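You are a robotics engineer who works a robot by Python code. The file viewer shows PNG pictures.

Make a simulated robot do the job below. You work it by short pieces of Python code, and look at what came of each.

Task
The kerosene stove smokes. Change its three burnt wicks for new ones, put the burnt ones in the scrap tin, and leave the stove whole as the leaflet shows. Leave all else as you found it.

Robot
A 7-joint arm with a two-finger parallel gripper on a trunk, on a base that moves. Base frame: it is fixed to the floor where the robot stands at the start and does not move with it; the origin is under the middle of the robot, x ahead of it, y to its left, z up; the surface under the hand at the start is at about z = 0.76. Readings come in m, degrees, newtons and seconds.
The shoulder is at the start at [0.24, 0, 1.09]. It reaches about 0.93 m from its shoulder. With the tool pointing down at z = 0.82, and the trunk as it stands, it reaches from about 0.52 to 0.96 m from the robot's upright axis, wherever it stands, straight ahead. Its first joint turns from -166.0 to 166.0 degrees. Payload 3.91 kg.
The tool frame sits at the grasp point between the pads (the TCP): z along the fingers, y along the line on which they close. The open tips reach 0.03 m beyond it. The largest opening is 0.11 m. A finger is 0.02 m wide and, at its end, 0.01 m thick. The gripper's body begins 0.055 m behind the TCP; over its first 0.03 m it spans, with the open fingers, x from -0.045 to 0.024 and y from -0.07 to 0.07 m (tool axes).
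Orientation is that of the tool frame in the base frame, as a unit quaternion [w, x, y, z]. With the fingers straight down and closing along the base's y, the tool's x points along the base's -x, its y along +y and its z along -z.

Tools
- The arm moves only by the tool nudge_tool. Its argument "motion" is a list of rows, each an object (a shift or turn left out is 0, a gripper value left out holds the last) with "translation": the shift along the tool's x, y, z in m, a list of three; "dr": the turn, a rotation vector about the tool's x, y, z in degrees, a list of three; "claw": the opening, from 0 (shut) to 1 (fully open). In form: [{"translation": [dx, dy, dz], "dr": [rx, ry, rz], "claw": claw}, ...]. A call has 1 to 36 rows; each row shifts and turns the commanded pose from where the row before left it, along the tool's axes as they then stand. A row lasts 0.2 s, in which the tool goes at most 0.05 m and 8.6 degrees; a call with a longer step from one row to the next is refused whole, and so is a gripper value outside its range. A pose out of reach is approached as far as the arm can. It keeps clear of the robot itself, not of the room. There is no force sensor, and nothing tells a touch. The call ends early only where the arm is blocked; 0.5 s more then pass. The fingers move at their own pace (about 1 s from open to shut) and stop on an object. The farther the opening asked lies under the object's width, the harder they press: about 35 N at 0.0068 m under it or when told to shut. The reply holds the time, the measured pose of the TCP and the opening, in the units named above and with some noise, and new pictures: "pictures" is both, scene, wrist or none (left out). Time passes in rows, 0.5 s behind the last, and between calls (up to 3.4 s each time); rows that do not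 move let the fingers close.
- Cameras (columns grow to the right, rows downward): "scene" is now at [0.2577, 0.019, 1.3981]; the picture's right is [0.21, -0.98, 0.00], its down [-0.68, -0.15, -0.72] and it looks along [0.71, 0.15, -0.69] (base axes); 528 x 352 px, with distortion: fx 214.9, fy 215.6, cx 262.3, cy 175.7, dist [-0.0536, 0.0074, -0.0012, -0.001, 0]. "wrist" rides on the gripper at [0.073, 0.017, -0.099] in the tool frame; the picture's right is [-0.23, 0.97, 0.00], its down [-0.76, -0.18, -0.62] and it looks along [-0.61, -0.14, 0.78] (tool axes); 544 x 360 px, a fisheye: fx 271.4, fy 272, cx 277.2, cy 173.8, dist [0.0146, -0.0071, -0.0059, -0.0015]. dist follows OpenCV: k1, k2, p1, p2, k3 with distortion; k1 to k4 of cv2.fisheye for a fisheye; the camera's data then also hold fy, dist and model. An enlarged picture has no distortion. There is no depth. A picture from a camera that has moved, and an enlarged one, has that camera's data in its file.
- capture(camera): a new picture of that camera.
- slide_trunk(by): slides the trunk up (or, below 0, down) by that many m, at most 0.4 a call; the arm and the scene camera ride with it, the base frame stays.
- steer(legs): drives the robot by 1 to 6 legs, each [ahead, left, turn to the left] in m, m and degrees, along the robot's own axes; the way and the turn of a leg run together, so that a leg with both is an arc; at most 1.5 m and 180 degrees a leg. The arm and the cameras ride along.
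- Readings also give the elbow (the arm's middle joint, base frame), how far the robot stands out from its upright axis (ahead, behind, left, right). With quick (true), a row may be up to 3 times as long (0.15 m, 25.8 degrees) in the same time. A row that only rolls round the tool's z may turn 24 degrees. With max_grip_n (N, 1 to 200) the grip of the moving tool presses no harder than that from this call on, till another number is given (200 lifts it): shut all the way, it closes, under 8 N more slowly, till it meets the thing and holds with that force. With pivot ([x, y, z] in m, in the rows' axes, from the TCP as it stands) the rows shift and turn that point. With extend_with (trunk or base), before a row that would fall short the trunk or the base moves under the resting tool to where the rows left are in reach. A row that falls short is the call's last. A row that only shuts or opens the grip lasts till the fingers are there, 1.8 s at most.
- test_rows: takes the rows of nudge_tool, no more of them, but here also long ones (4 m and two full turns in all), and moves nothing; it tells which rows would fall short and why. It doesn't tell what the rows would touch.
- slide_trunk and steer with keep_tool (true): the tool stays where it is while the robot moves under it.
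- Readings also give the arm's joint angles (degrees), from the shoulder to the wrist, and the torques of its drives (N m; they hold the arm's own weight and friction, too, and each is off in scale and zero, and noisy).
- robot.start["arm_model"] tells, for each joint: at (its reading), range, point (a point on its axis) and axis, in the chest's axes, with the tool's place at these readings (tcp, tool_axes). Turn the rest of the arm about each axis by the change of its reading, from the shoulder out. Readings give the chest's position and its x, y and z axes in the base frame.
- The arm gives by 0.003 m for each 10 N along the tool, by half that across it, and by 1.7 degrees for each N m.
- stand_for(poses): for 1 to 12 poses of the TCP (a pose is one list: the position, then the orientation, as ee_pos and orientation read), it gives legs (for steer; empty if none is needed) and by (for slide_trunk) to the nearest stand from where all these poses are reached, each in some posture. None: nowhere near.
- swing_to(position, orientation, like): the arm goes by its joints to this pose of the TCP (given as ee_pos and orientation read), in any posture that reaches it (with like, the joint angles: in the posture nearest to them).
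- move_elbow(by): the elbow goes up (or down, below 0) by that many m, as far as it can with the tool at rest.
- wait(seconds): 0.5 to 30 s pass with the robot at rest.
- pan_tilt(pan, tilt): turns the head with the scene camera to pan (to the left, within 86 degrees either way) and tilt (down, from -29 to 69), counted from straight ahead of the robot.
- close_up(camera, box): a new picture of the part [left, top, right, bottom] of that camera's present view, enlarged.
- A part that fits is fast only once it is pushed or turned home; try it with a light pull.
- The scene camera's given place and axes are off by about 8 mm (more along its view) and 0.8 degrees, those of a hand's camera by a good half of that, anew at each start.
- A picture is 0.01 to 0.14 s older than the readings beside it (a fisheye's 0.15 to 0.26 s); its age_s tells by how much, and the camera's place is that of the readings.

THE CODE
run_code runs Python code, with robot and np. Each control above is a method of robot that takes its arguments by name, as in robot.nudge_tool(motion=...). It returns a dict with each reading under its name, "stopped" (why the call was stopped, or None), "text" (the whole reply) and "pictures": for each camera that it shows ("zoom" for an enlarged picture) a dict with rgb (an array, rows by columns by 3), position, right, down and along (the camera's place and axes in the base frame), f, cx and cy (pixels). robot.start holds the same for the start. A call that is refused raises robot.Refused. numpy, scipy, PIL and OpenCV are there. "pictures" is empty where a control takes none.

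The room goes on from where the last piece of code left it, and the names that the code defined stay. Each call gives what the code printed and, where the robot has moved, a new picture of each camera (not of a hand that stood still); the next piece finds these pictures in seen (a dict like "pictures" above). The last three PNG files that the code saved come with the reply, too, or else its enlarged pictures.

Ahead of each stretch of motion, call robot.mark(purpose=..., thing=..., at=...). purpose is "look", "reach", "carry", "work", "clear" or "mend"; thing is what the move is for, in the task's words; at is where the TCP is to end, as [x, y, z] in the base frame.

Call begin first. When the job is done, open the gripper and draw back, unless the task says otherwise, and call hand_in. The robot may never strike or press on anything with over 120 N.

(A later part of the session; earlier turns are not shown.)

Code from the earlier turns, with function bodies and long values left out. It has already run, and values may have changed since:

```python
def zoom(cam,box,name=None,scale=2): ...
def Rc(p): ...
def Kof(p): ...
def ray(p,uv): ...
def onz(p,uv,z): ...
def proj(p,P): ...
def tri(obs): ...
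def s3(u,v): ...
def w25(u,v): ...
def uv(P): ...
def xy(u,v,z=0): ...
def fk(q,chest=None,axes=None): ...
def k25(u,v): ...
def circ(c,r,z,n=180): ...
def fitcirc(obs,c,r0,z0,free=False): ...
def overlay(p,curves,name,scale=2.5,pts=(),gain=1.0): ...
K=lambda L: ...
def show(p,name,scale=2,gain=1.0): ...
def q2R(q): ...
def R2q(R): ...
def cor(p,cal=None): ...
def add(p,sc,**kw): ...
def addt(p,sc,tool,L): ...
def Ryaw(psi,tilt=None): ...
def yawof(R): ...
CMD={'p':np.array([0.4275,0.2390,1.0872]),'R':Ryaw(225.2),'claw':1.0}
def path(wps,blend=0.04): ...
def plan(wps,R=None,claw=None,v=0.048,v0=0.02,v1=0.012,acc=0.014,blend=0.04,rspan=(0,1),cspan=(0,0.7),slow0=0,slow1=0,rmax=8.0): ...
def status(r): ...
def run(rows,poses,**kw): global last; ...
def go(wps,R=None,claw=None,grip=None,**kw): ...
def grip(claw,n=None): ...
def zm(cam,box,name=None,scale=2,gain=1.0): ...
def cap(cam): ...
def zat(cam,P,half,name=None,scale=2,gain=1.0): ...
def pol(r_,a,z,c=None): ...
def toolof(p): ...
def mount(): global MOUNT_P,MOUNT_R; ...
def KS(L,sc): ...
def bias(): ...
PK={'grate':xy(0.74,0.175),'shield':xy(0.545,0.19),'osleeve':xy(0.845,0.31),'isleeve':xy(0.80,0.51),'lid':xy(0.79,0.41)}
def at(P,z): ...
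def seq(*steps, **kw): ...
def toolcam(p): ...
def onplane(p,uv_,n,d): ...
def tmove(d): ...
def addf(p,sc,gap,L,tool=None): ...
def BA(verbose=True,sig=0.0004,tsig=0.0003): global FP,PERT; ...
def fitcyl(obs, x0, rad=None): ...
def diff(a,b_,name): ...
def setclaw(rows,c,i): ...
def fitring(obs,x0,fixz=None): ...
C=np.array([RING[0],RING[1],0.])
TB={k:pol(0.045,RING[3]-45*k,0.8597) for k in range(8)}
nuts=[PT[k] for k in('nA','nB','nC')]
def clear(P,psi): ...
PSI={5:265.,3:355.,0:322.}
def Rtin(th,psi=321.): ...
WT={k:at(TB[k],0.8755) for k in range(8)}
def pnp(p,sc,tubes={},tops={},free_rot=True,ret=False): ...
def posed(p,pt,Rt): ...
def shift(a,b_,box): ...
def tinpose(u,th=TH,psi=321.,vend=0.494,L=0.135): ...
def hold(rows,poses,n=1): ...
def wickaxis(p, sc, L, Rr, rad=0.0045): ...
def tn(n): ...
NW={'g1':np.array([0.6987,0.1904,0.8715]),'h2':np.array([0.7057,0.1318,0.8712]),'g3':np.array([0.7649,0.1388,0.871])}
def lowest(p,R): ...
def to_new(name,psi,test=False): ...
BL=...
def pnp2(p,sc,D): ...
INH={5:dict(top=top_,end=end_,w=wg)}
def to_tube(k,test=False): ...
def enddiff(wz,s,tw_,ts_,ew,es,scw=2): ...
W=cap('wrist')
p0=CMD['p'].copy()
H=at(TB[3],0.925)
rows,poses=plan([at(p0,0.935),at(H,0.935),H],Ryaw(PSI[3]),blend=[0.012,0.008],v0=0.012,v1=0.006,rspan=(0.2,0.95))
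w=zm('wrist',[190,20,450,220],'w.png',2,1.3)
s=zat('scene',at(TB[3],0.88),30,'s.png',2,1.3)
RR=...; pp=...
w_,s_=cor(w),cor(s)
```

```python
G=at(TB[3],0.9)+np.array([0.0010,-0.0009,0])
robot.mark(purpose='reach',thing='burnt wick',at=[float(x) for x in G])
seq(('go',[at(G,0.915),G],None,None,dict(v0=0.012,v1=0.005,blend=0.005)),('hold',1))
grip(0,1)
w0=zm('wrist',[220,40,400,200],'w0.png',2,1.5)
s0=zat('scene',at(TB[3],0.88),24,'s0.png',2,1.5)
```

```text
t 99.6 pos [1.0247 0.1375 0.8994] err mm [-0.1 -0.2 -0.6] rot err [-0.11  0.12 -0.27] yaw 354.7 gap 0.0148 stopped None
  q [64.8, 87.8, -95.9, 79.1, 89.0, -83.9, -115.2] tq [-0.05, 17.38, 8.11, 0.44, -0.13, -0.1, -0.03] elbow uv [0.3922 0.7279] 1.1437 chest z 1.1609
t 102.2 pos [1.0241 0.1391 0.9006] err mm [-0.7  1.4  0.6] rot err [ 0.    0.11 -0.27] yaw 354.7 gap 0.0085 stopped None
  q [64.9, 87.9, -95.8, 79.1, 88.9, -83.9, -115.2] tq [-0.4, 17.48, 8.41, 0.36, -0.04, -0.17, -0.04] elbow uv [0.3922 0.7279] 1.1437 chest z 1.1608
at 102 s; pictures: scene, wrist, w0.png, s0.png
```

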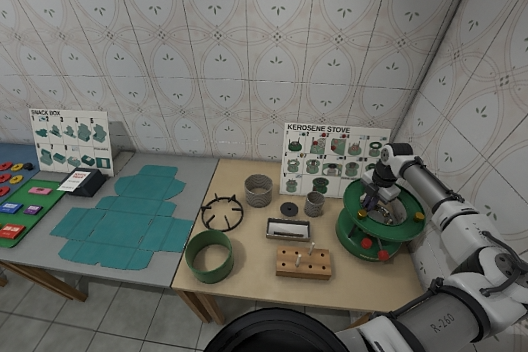

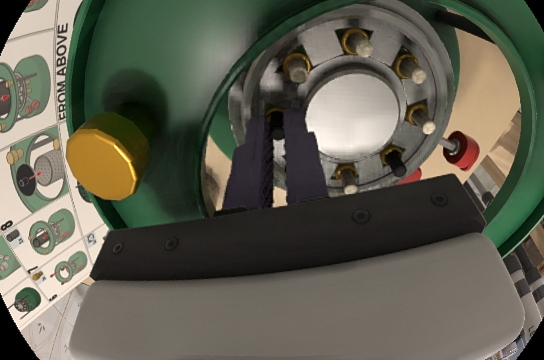

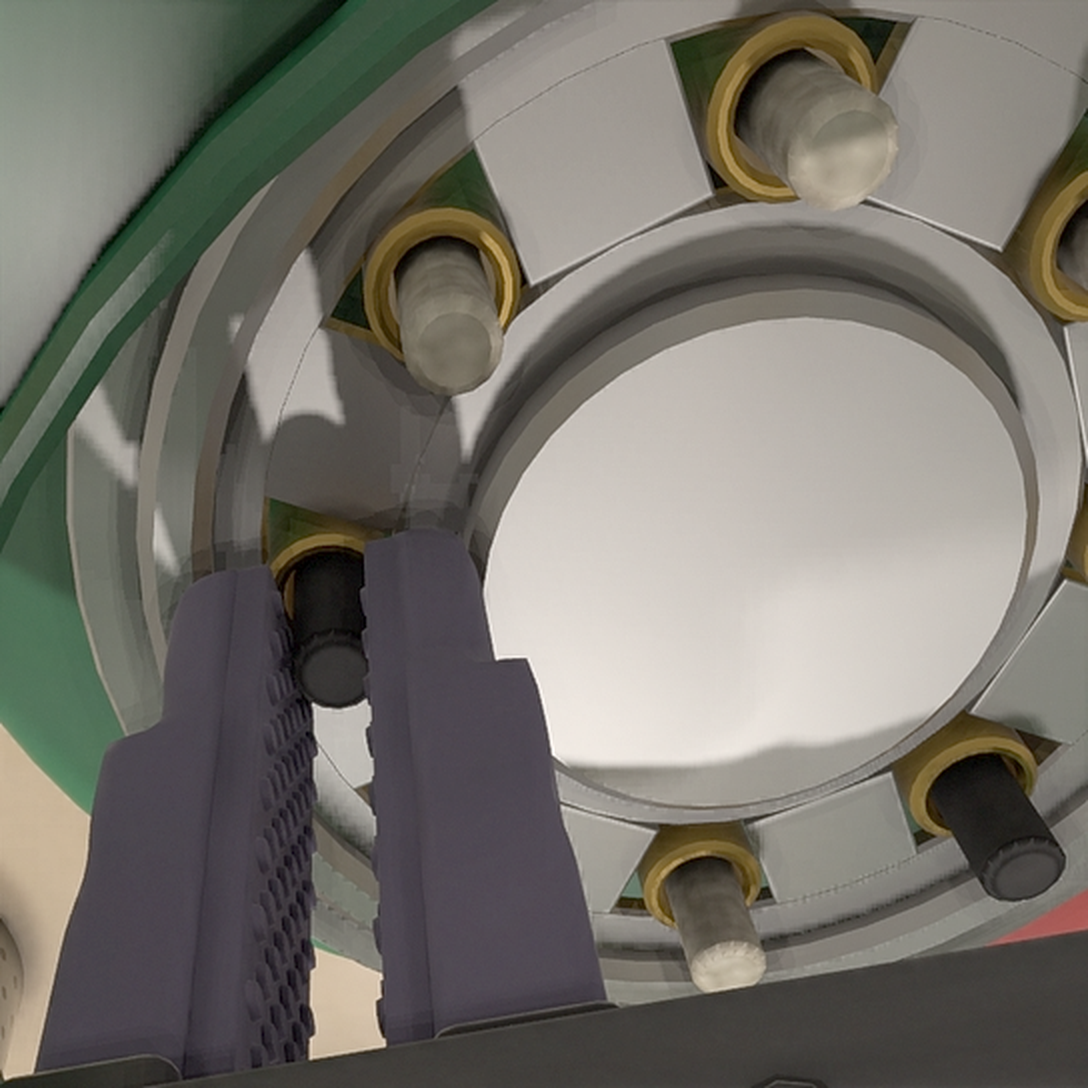

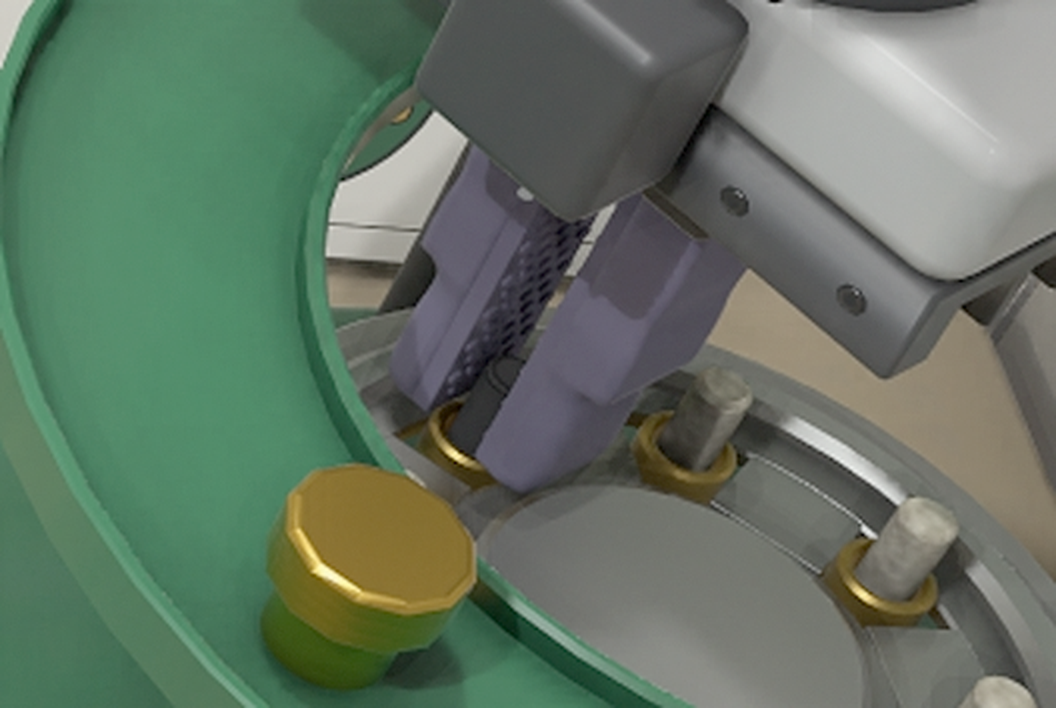

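```python
p0=CMD['p'].copy()
robot.mark(purpose='work',thing='burnt wick',at=[float(x) for x in at(p0,0.908)])
seq(('go',[at(p0,0.908)],None,None,dict(v0=0.003,v1=0.004,v=0.004)),('hold',1))
w1=zm('wrist',[220,40,400,200],'w1.png',2,1.5)
s1=zat('scene',at(TB[3],0.88),24,'s1.png',2,1.5)
```

```text
t 103.2 pos [1.0243 0.1389 0.907 ] err mm [-0.5  1.2 -1. ] rot err [-0.11  0.12 -0.27] yaw 354.7 gap 0.0085 stopped None
  q [64.8, 88.3, -95.2, 79.2, 89.3, -84.6, -115.2] tq [-0.32, 17.8, 8.45, -0.19, 0.05, -0.25, -0.1] elbow uv [0.3956 0.7283] 1.1457 chest z 1.1608
at 103 s; pictures: scene, wrist, w1.png, s1.png
```

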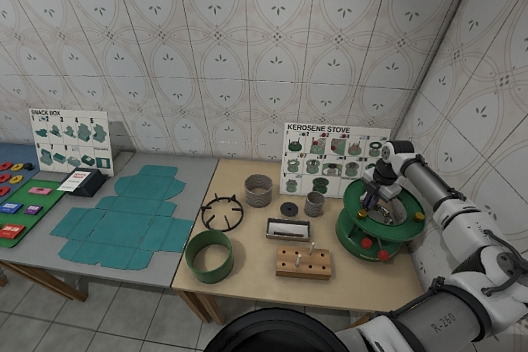

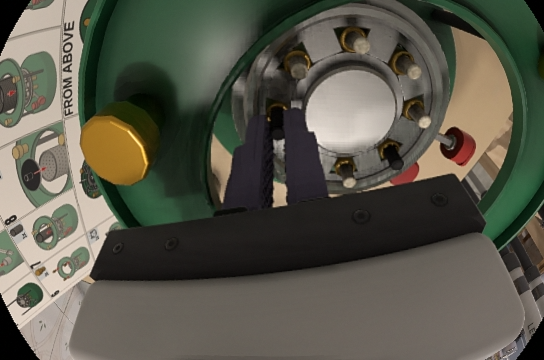

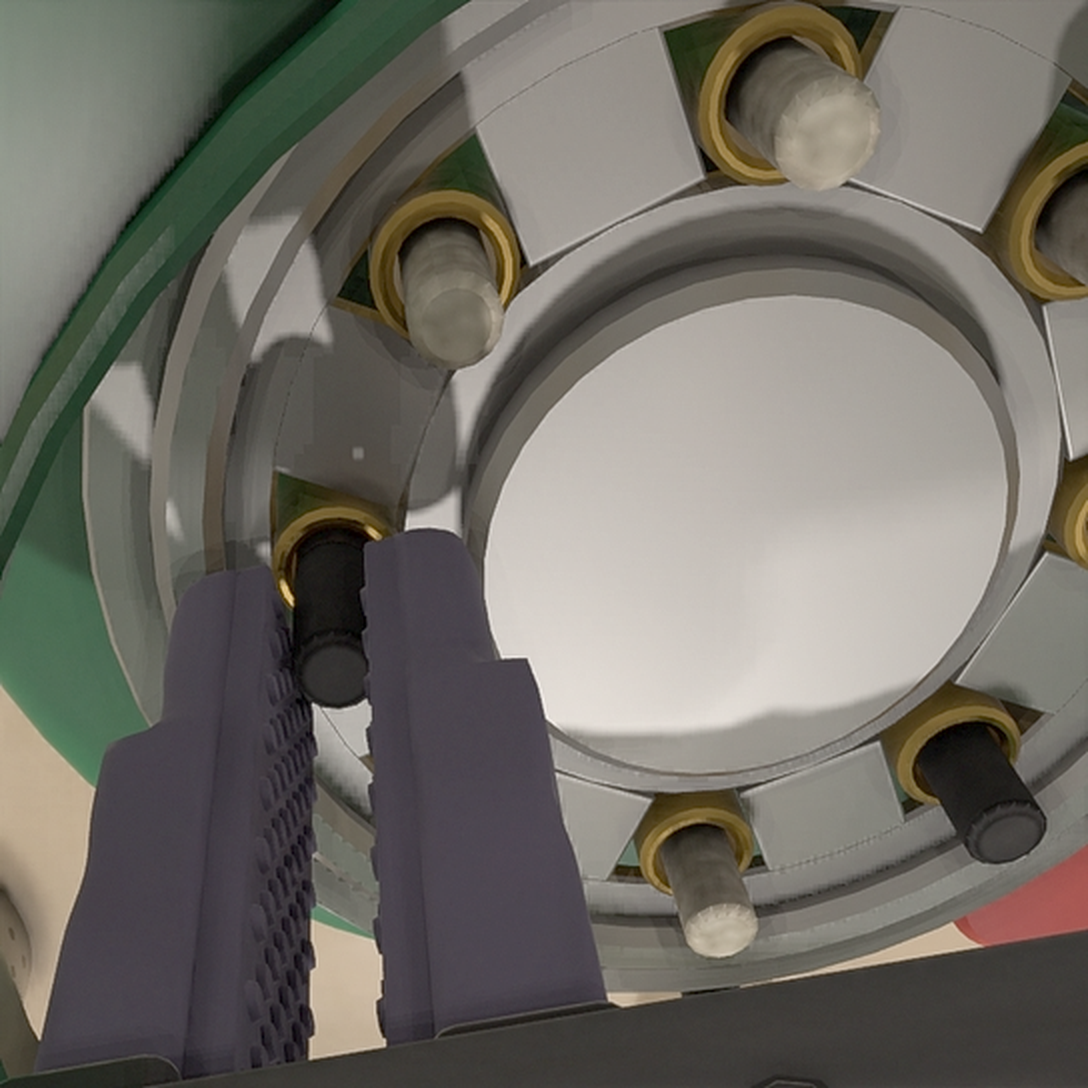

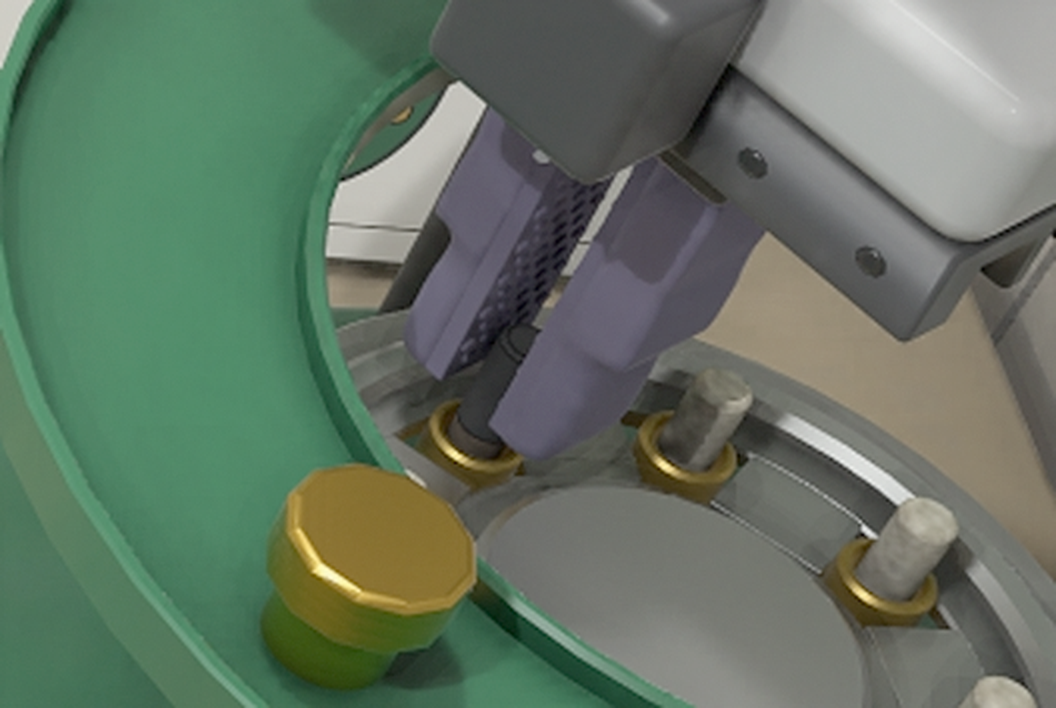

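```python
PTn,RTn=tinpose(0.692)
p0=CMD['p'].copy();Z=np.array([0,0,1.])
wps=[at(p0,1.125),at(p0+(PTn-p0)*0.55,1.10),at(PTn,0.96),PTn+Z*0.012]
rows,poses=plan(wps,RTn,blend=[0.03,0.08,0.05],v0=0.02,slow0=0.05,v1=0.01,rspan=(0.33,0.93))
print(len(rows),robot.test_rows(motion=rows)['text'])
e=np.array([-0.0005,0,0.135])
for p,R_ in poses:
    E=p+R_@e;q=lowest(p,R_)
    print(np.round(np.r_[uv(p),p[2]],3),'end',np.round(np.r_[uv(E),E[2]],3),'rC',round(np.hypot(*(E-C)[:2]),3),'nut',round(min(np.hypot(*(E-n)[:2]) for n in nuts),3),'low',round(q[:,2].min(),3))
print(uv(C),[np.round(uv(PK[k]),3) for k in PK],list(PK))
s=zat('scene',xy(0.692,0.436,0.77),32,'s.png',2,1.2)
```

```text
18 every row is in reach
[0.752 0.71  0.927] end [0.752 0.709 0.792] rC 0.044 nut 0.061 low 0.894
[0.752 0.71  0.947] end [0.752 0.709 0.812] rC 0.044 nut 0.061 low 0.913
[0.752 0.71  0.967] end [0.752 0.709 0.832] rC 0.044 nut 0.061 low 0.934
[0.752 0.71  0.999] end [0.752 0.709 0.864] rC 0.044 nut 0.061 low 0.966
[0.752 0.71  1.043] end [0.752 0.709 0.908] rC 0.044 nut 0.061 low 1.01
[0.752 0.71  1.09 ] end [0.752 0.709 0.955] rC 0.044 nut 0.061 low 1.056
[0.748 0.686 1.121] end [0.747 0.686 0.986] rC 0.055 nut 0.074 low 1.088
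[0.739 0.64  1.115] end [0.743 0.655 0.981] rC 0.079 nut 0.086 low 1.08
[0.731 0.595 1.109] end [0.738 0.624 0.977] rC 0.107 nut 0.082 low 1.073
[0.723 0.551 1.096] end [0.732 0.594 0.968] rC 0.135 nut 0.088 low 1.06
[0.715 0.51  1.075] end [0.725 0.567 0.953] rC 0.161 nut 0.101 low 1.039
[0.709 0.474 1.047] end [0.718 0.544 0.931] rC 0.183 nut 0.115 low 1.011
[0.703 0.441 1.015] end [0.711 0.523 0.908] rC 0.204 nut 0.131 low 0.981
[0.697 0.408 0.982] end [0.703 0.501 0.885] rC 0.226 nut 0.148 low 0.95
[0.693 0.387 0.941] end [0.696 0.491 0.854] rC 0.237 nut 0.156 low 0.912
[0.692 0.383 0.9  ] end [0.692 0.494 0.822] rC 0.234 nut 0.152 low 0.873
[0.692 0.383 0.871] end [0.692 0.494 0.794] rC 0.234 nut 0.152 low 0.844
[0.692 0.383 0.856] end [0.692 0.494 0.778] rC 0.234 nut 0.152 low 0.829
[0.7112 0.7272] [array([0.74 , 0.175]), array([0.545, 0.19 ]), array([0.845, 0.31 ]), array([0.8  , 0.535]), array([0.79, 0.44])] ['grate', 'shield', 'osleeve', 'isleeve', 'lid']
at 103 s; pictures: scene, wrist, s.png
```

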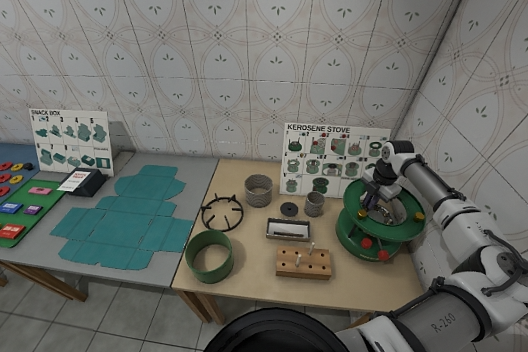

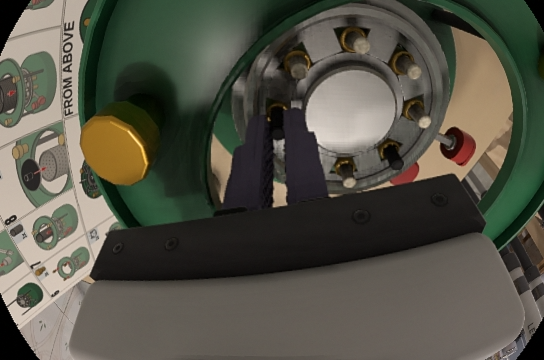

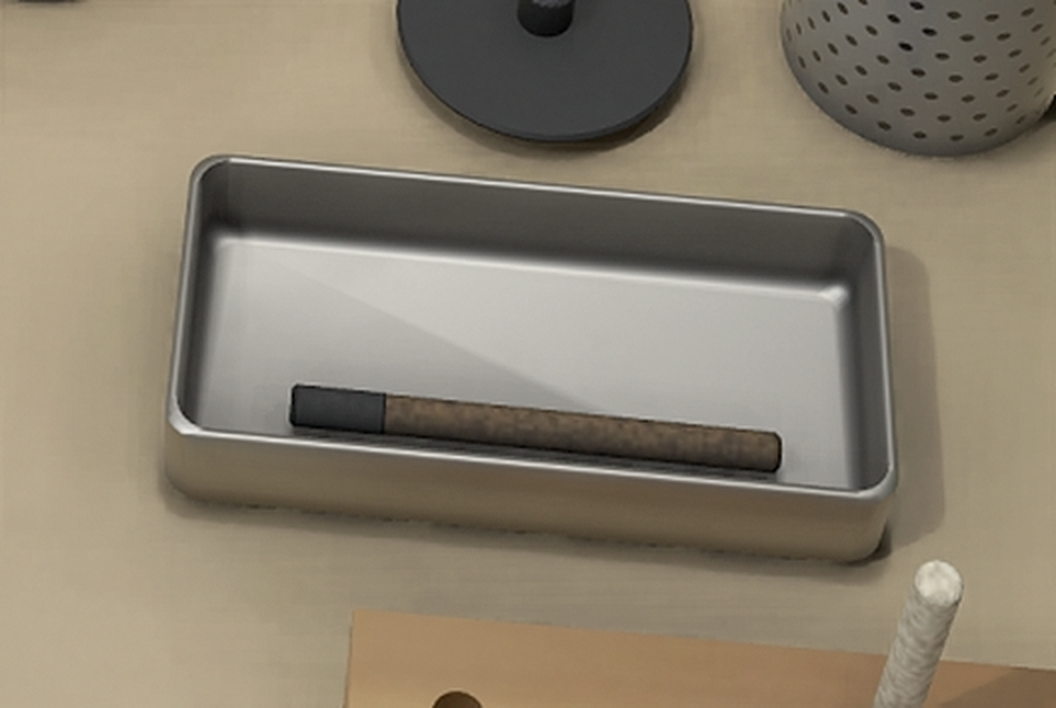

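```python
rows=setclaw(rows,0,0)
robot.mark(purpose='carry',thing='burnt wick',at=[float(x) for x in PTn])
run(*hold(rows,poses),max_grip_n=25)
s=zat('scene',xy(0.692,0.436,0.79),40,'s.png',2,1.2)
w=zm('wrist',[170,0,400,200],'w.png',2,1.2)
```

```text
t 107.4 pos [0.7321 0.2973 0.8556] err mm [-1.4  0.8 -0.3] rot err [0.21 0.11 0.22] yaw 321.1 gap 0.0078 stopped None
  q [11.2, 99.9, -128.8, 98.7, 84.0, -104.2, -11.0] tq [0.03, 16.49, 5.97, -0.77, -0.21, -1.11, -0.08] elbow uv [0.5935 0.4803] 1.2012 chest z 1.1596
at 107 s; pictures: scene, wrist, s.png, w.png
```

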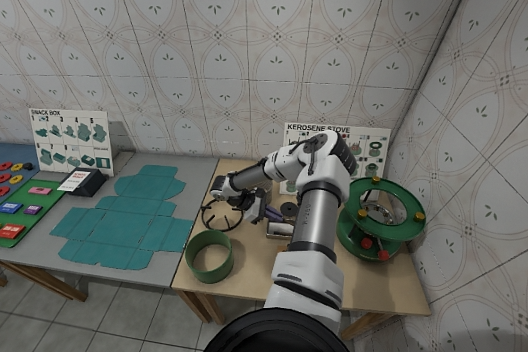

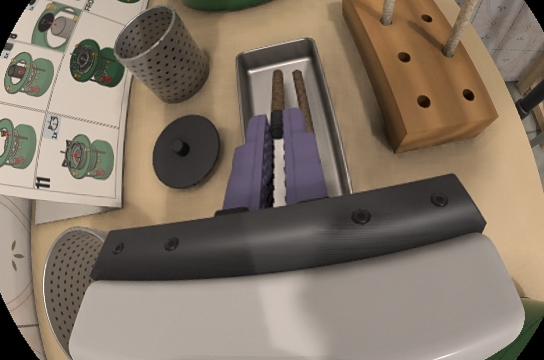

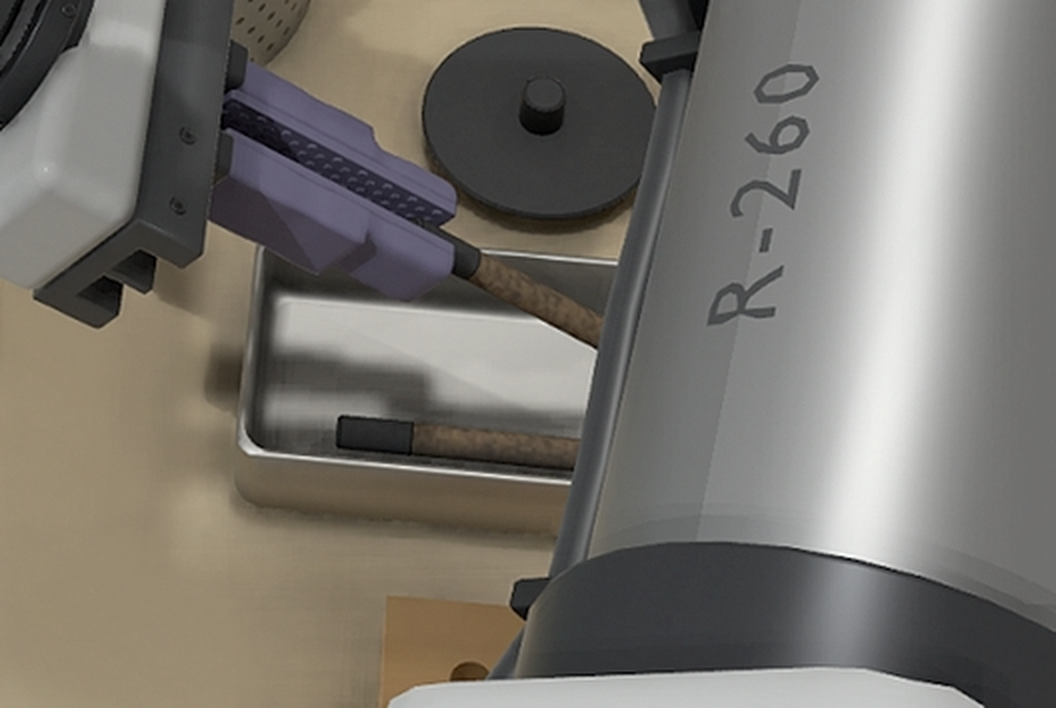

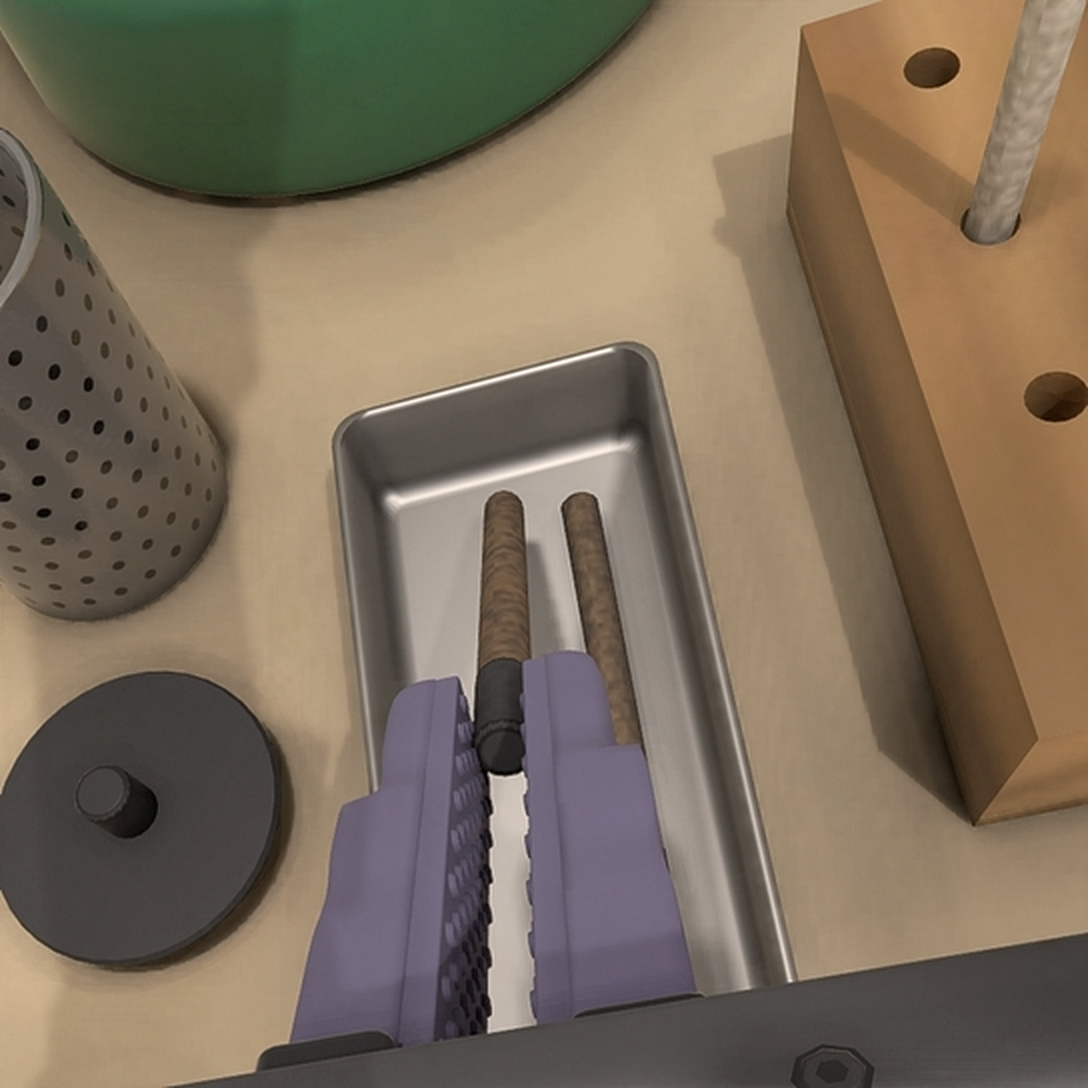

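```python
seq(('go',[PTn],None,None,dict(v0=0.008,v1=0.005)),('hold',1))
robot.mark(purpose='clear',thing='burnt wick',at=[float(x) for x in PTn])
grip(0.017/0.11)
w=zm('wrist',[170,0,400,200],'w.png',1.5,1.2)
to_new('g3',PSI[3],test=True)
```

```text
t 108.2 pos [0.7323 0.2973 0.8443] err mm [-1.2  0.8  0.4] rot err [0.21 0.11 0.22] yaw 321.1 gap 0.0078 stopped None
  q [10.9, 98.5, -129.4, 97.8, 83.1, -103.8, -10.7] tq [-0.4, 15.87, 5.61, -1.16, -0.27, -1.05, -0.11] elbow uv [0.5934 0.4741] 1.1894 chest z 1.1596
t 109.0 pos [0.7324 0.2975 0.8441] err mm [-1.1  1.   0.2] rot err [0.21 0.11 0.22] yaw 321.1 gap 0.0169 stopped None
  q [10.9, 98.5, -129.4, 97.8, 83.1, -103.8, -10.7] tq [-0.44, 16.38, 5.57, -0.9, -0.19, -1.14, -0.06] elbow uv [0.5934 0.4741] 1.1894 chest z 1.1596
11 every row is in reach
[0.692 0.383 0.867 0.839 9.   ]
[0.692 0.383 0.893 0.862 9.   ]
[0.69  0.385 0.919 0.885 0.96 ]
[0.681 0.397 0.939 0.904 0.964]
[0.665 0.416 0.946 0.91  0.978]
[0.648 0.436 0.947 0.911 0.986]
[0.632 0.456 0.948 0.912 0.914]
[0.615 0.476 0.949 0.914 0.915]
[0.598 0.497 0.948 0.914 0.914]
[0.589 0.507 0.929 0.895 0.895]
[0.589 0.507 0.917 0.884 0.884]
at 109 s; pictures: scene, wrist, w.png
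```

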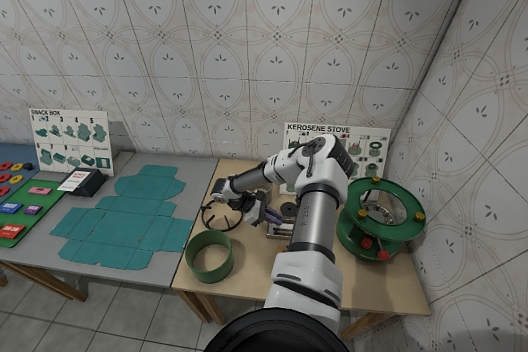

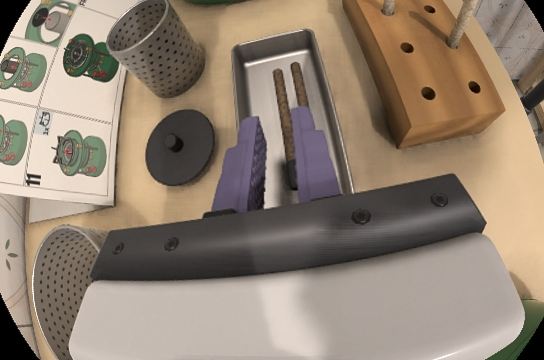

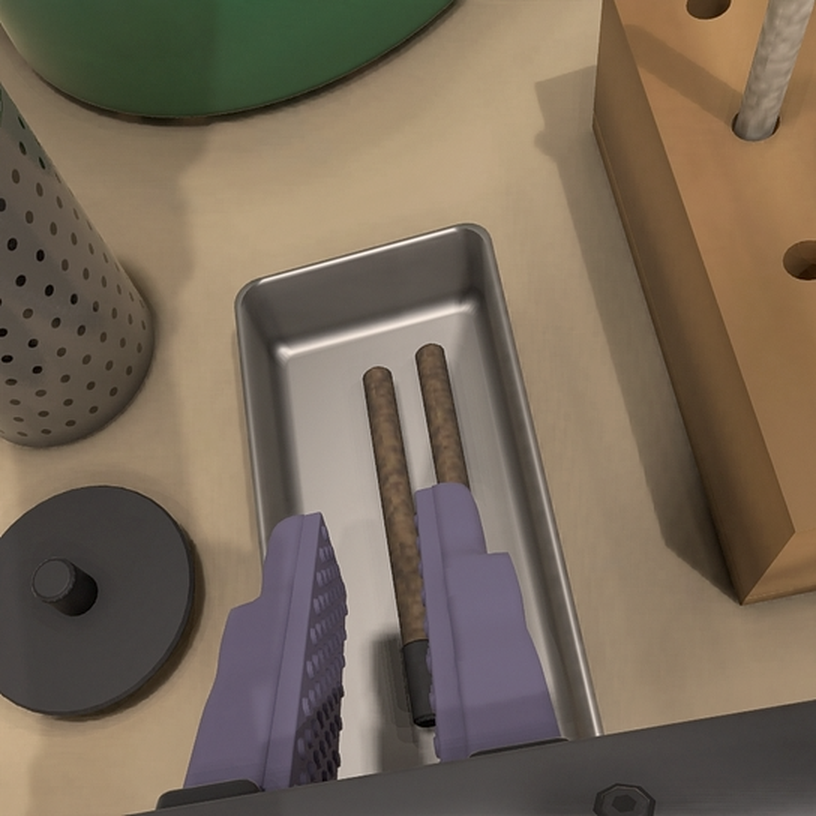

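```python
to_new('g3',PSI[3])
w=zm('wrist',[150,20,430,220],'w.png',2,1.2)
s=zat('scene',at(NW['g3'],0.86),32,'s.png',2,1.2)
```

```text
t 111.7 pos [0.7636 0.14   0.9165] err mm [-1.3  1.2 -0.5] rot err [ 0.22 -0.12  0.19] yaw 355.2 gap 0.0169 stopped None
  q [75.1, 98.1, -100.3, 130.3, 89.6, -76.7, -75.3] tq [-0.2, 11.9, 7.3, -0.2, -0.02, -0.23, -0.04] elbow uv [0.3317 0.7477] 1.2052 chest z 1.1581
at 112 s; pictures: scene, wrist, w.png, s.png
```

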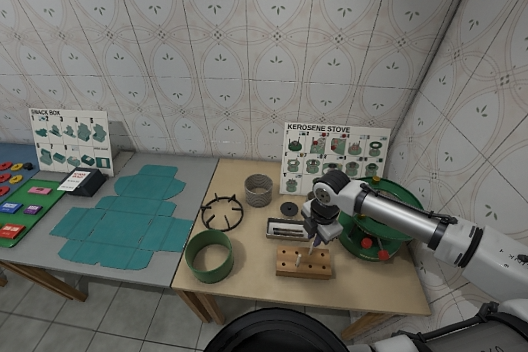

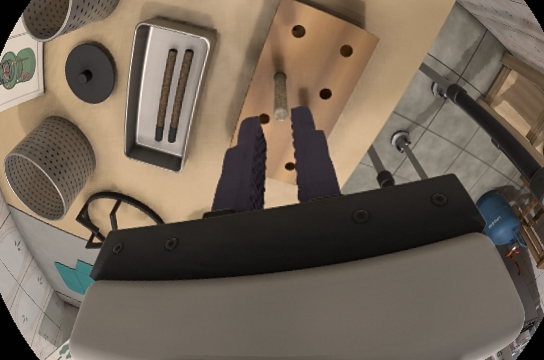

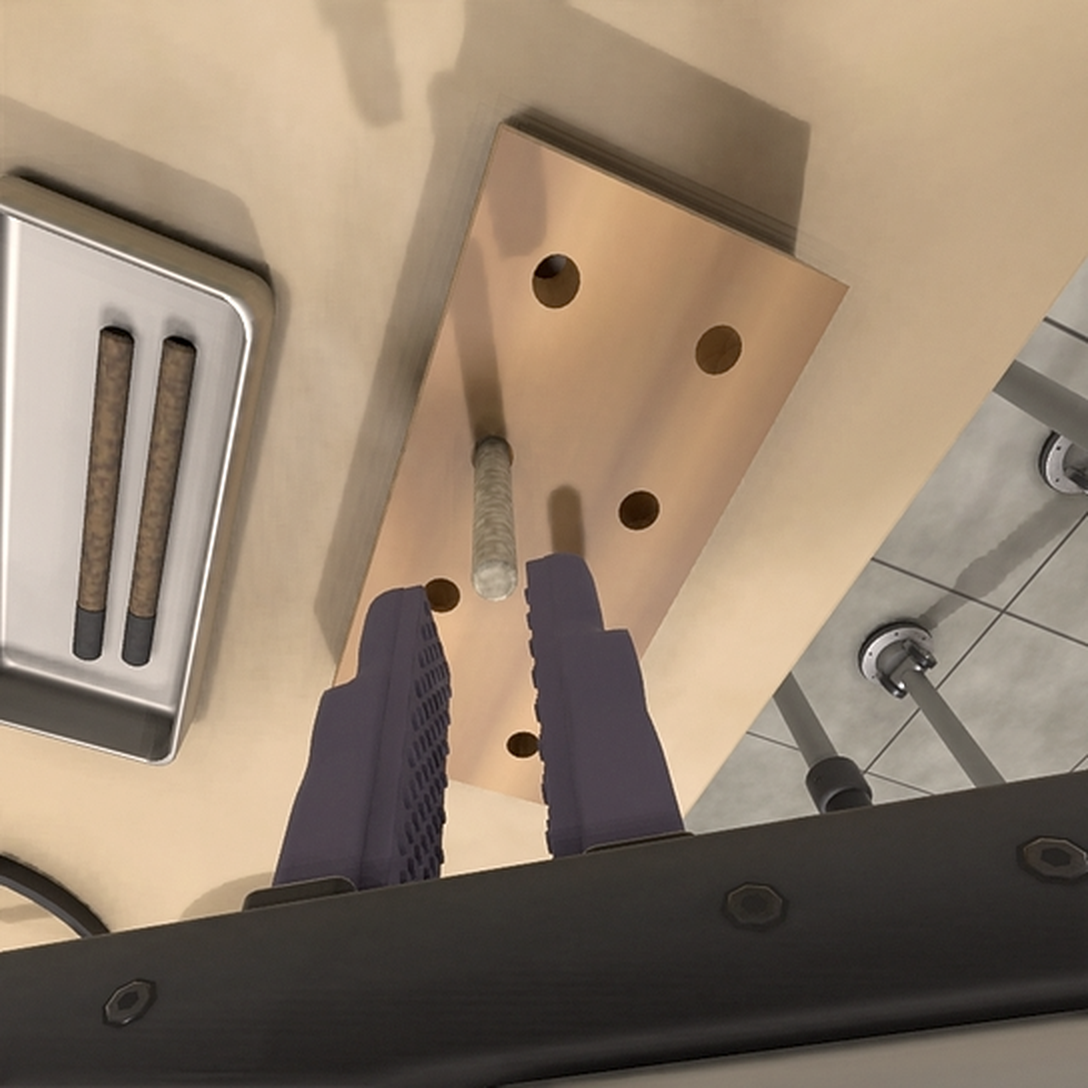

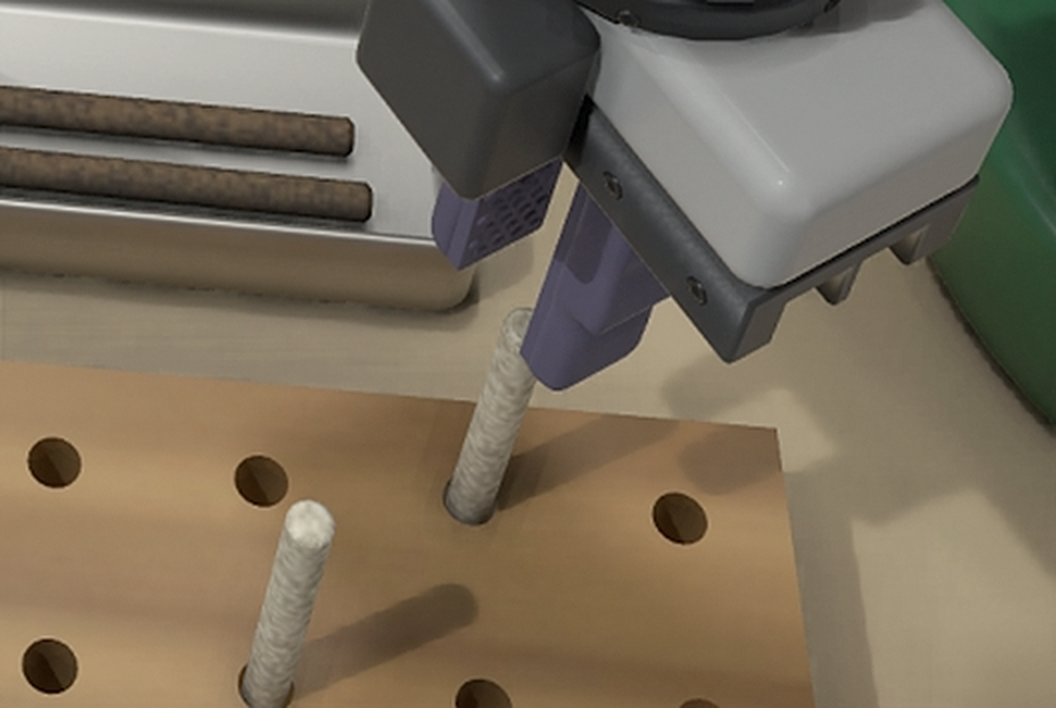

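```python
pp,RR=pnp2(w,2,{'g4':(556,281),'h4':(718,349),'g3':(492,453),'h3':(639,510),'g2':(443,595),'h1':(522,744),'wg3':(495,580)})
print('wick in tool mm',RR.T@(BL['wg3']-pp)*1000)
w_,s_=cor(w),cor(s)
P,e=tri([(w_,KS([(495,580)],2)[0]),(s_,KS([(523,329)],2)[0])]);print(P,e, toolof(w)[1].T@(P-toolof(w)[0])*1000)
P,e=tri([(w_,KS([(492,453)],2)[0]),(s_,KS([(469,499)],2)[0])]);print(P,e, toolof(w)[1].T@(P-toolof(w)[0])*1000)
```

```text
pnp tool [0.7641 0.1409 0.9183] -cmd [-0.84  2.07  1.34] -camtool [-0.32  1.44  0.12] drot [0.02 0.13 0.11] res [0.19 0.14 0.51 0.04 0.55 0.38 0.18]
wick in tool mm [ 1.1857  2.1885 47.0271]
[0.7643 0.1384 0.8698] [0.0007806106464966331, 0.000780610646496539] [ 0.0744  1.2425 48.3675]
[0.7652 0.1381 0.7994] [0.0007368485558552709, 0.0007368485558551682] [  1.1103   1.7431 118.7964]
at 112 s; pictures: none, as the robot has not moved
```

```python
G=at(tmove([0.0008,0.0016,0]),0.8953)
seq(('go',[at(G,0.909),G],None,None,dict(v0=0.01,v1=0.005,blend=0.005)),('hold',1))
grip(0,25)
w=zm('wrist',[190,0,390,180],'w.png',2,1.3)
s=zat('scene',at(NW['g3'],0.845),32,'s.png',2,1.2)
```

```text
t 112.5 pos [0.766  0.1377 0.8955] err mm [0.4 0.6 0.2] rot err [ 0.22 -0.12  0.19] yaw 355.2 gap 0.0169 stopped None
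  q [74.7, 96.3, -103.2, 129.8, 86.3, -75.7, -75.0] tq [-0.21, 11.38, 6.87, 0.17, -0.1, -0.12, -0.08] elbow uv [0.3368 0.7472] 1.1906 chest z 1.1581
t 114.1 pos [0.7664 0.1376 0.8954] err mm [0.8 0.5 0.1] rot err [ 0.22 -0.12  0.19] yaw 355.2 gap 0.0076 stopped None
  q [74.7, 96.3, -103.2, 129.8, 86.3, -75.6, -75.1] tq [-0.33, 11.76, 7.16, 0.48, -0.07, -0.21, -0.08] elbow uv [0.3368 0.7472] 1.1906 chest z 1.1581
at 114 s; pictures: scene, wrist, w.png, s.png
```

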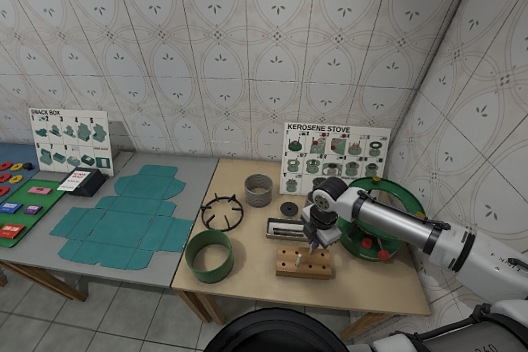

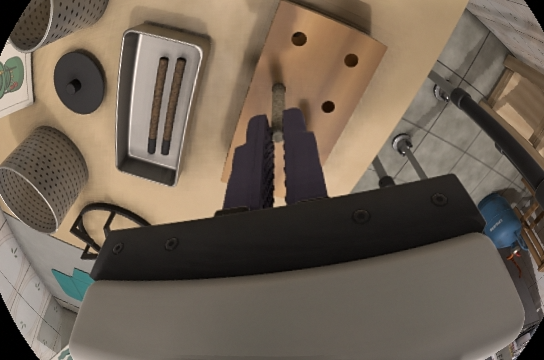

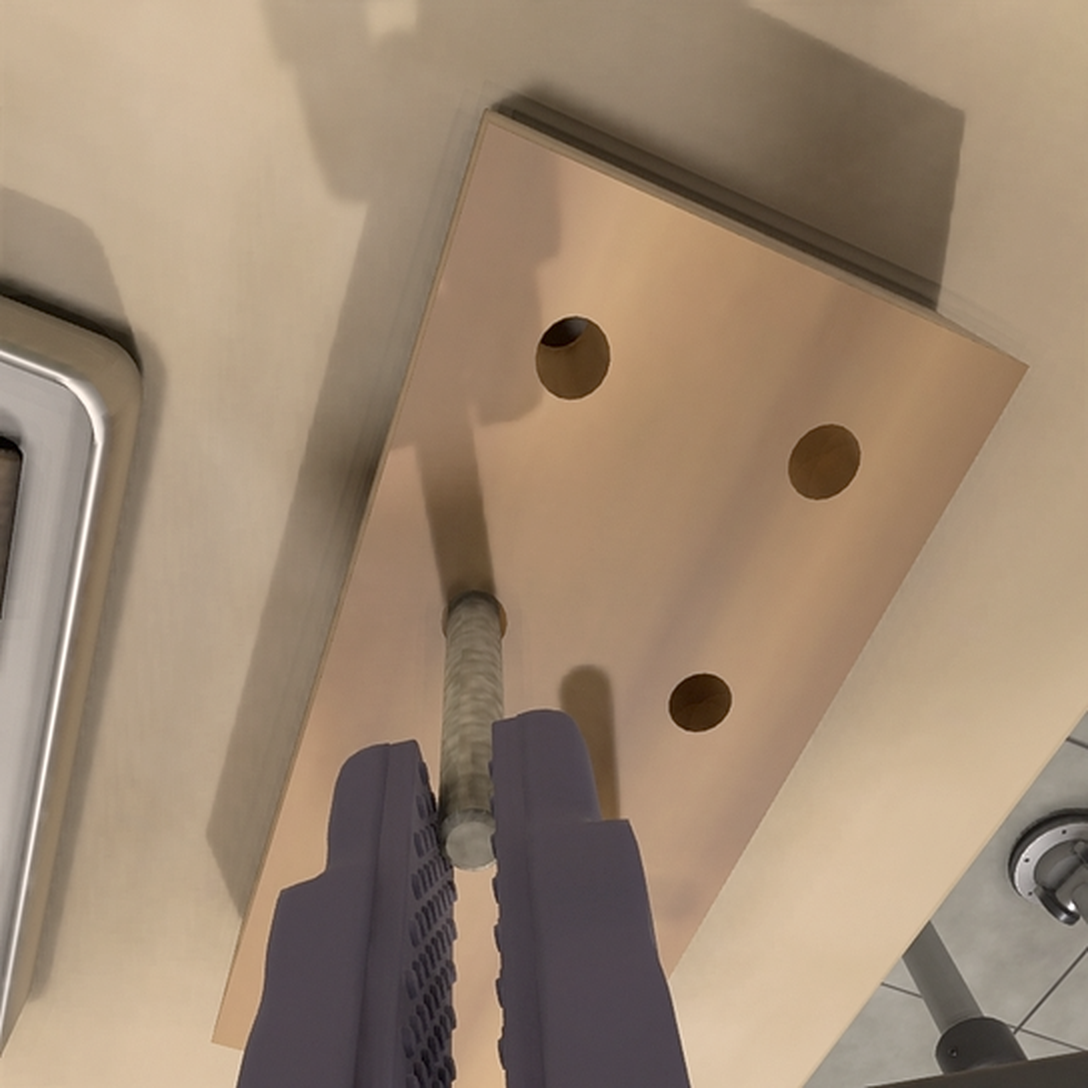

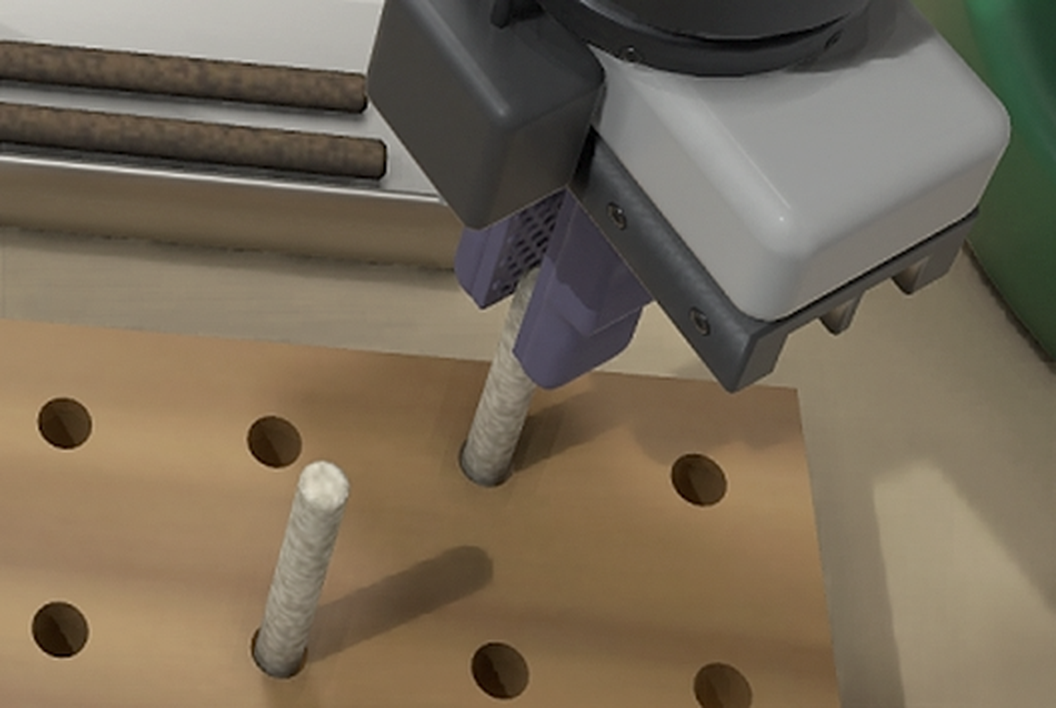

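```python
pp,RR=pnp2(w,2,{'g4':(573,358),'h4':(824,461),'g3':(475,621),'h3':(700,702)})
tw=toolcam(w)
# top: on the pad centre plane; x from ray at known z
ztop=(RR.T@(BL['wg3']-pp))[2]
d=ray(tw,KS([(469,842)],2))[0];top=tw['position']+d*(ztop-tw['position'][2])/d[2]
hole=RR.T@(BL['g3']-pp);print('top',top*1000,'hole',hole*1000)
end=top+(hole-top)/np.linalg.norm(hole-top)*0.110;print('end',end*1000)
INH[3]=dict(top=top,end=end,w=w)
to_tube(3,test=True)
```

```text
pnp tool [0.7655 0.1394 0.8965] -cmd [-0.08  2.27  1.16] -camtool [ 0.63  0.58 -0.16] drot [-0.    0.02 -0.  ] res [0.1  0.12 0.03 0.07]
top [-1.2525 -0.5967 25.1568] hole [-0.7246  0.8799 95.0565]
end [ -0.422    1.7263 135.1291]
16 every row is in reach
[0.588 0.509 0.911 0.776 0.251 0.151]
[0.588 0.509 0.926 0.791 0.251 0.151]
[0.588 0.509 0.943 0.808 0.251 0.151]
[0.589 0.509 0.97  0.835 0.25  0.15 ]
[0.594 0.515 1.01  0.875 0.243 0.143]
[0.608 0.532 1.05  0.915 0.221 0.121]
[0.63  0.558 1.081 0.946 0.188 0.088]
[0.655 0.589 1.105 0.97  0.15  0.053]
[0.683 0.623 1.118 0.983 0.108 0.03 ]
[0.713 0.658 1.12  0.985 0.068 0.056]
[0.742 0.693 1.117 0.982 0.044 0.077]
[0.754 0.708 1.079 0.943 0.045 0.061]
[0.754 0.708 1.041 0.906 0.045 0.061]
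[0.754 0.708 1.017 0.882 0.045 0.061]
[0.754 0.708 1.006 0.871 0.045 0.061]
[0.754 0.708 1.006 0.871 0.045 0.061]
at 114 s; pictures: scene, wrist
```

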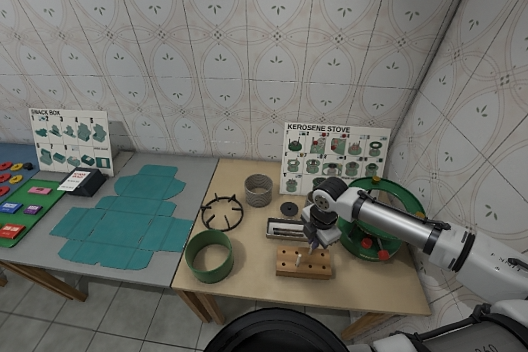

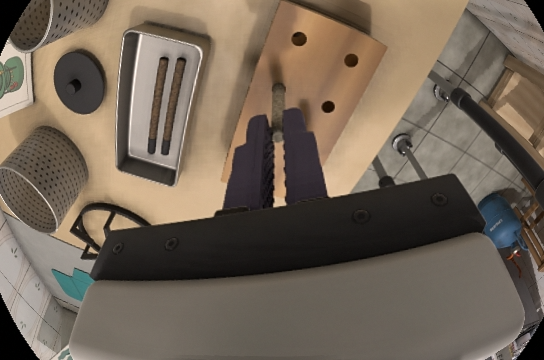

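```python
INH[3]['end']=np.array([-0.0005,0.0003,0.1351])
to_tube(3)
w=zat('wrist',at(TB[3],0.865),46,'w.png',2,1.4)
s=zat('scene',at(TB[3],0.872),24,'s.png',2,1.3)
```

```text
t 117.6 pos [1.0231 0.1407 1.0046] err mm [-1.2  1.8 -1.2] rot err [ 0.22 -0.12  0.19] yaw 355.2 gap 0.0076 stopped None
  q [65.0, 98.8, -92.9, 79.4, 99.3, -88.7, -115.8] tq [-0.85, 17.05, 8.31, -1.44, -0.12, -0.09, -0.09] elbow uv [0.3919 0.7223] 1.2109 chest z 1.1579
at 118 s; pictures: scene, wrist, w.png, s.png
```

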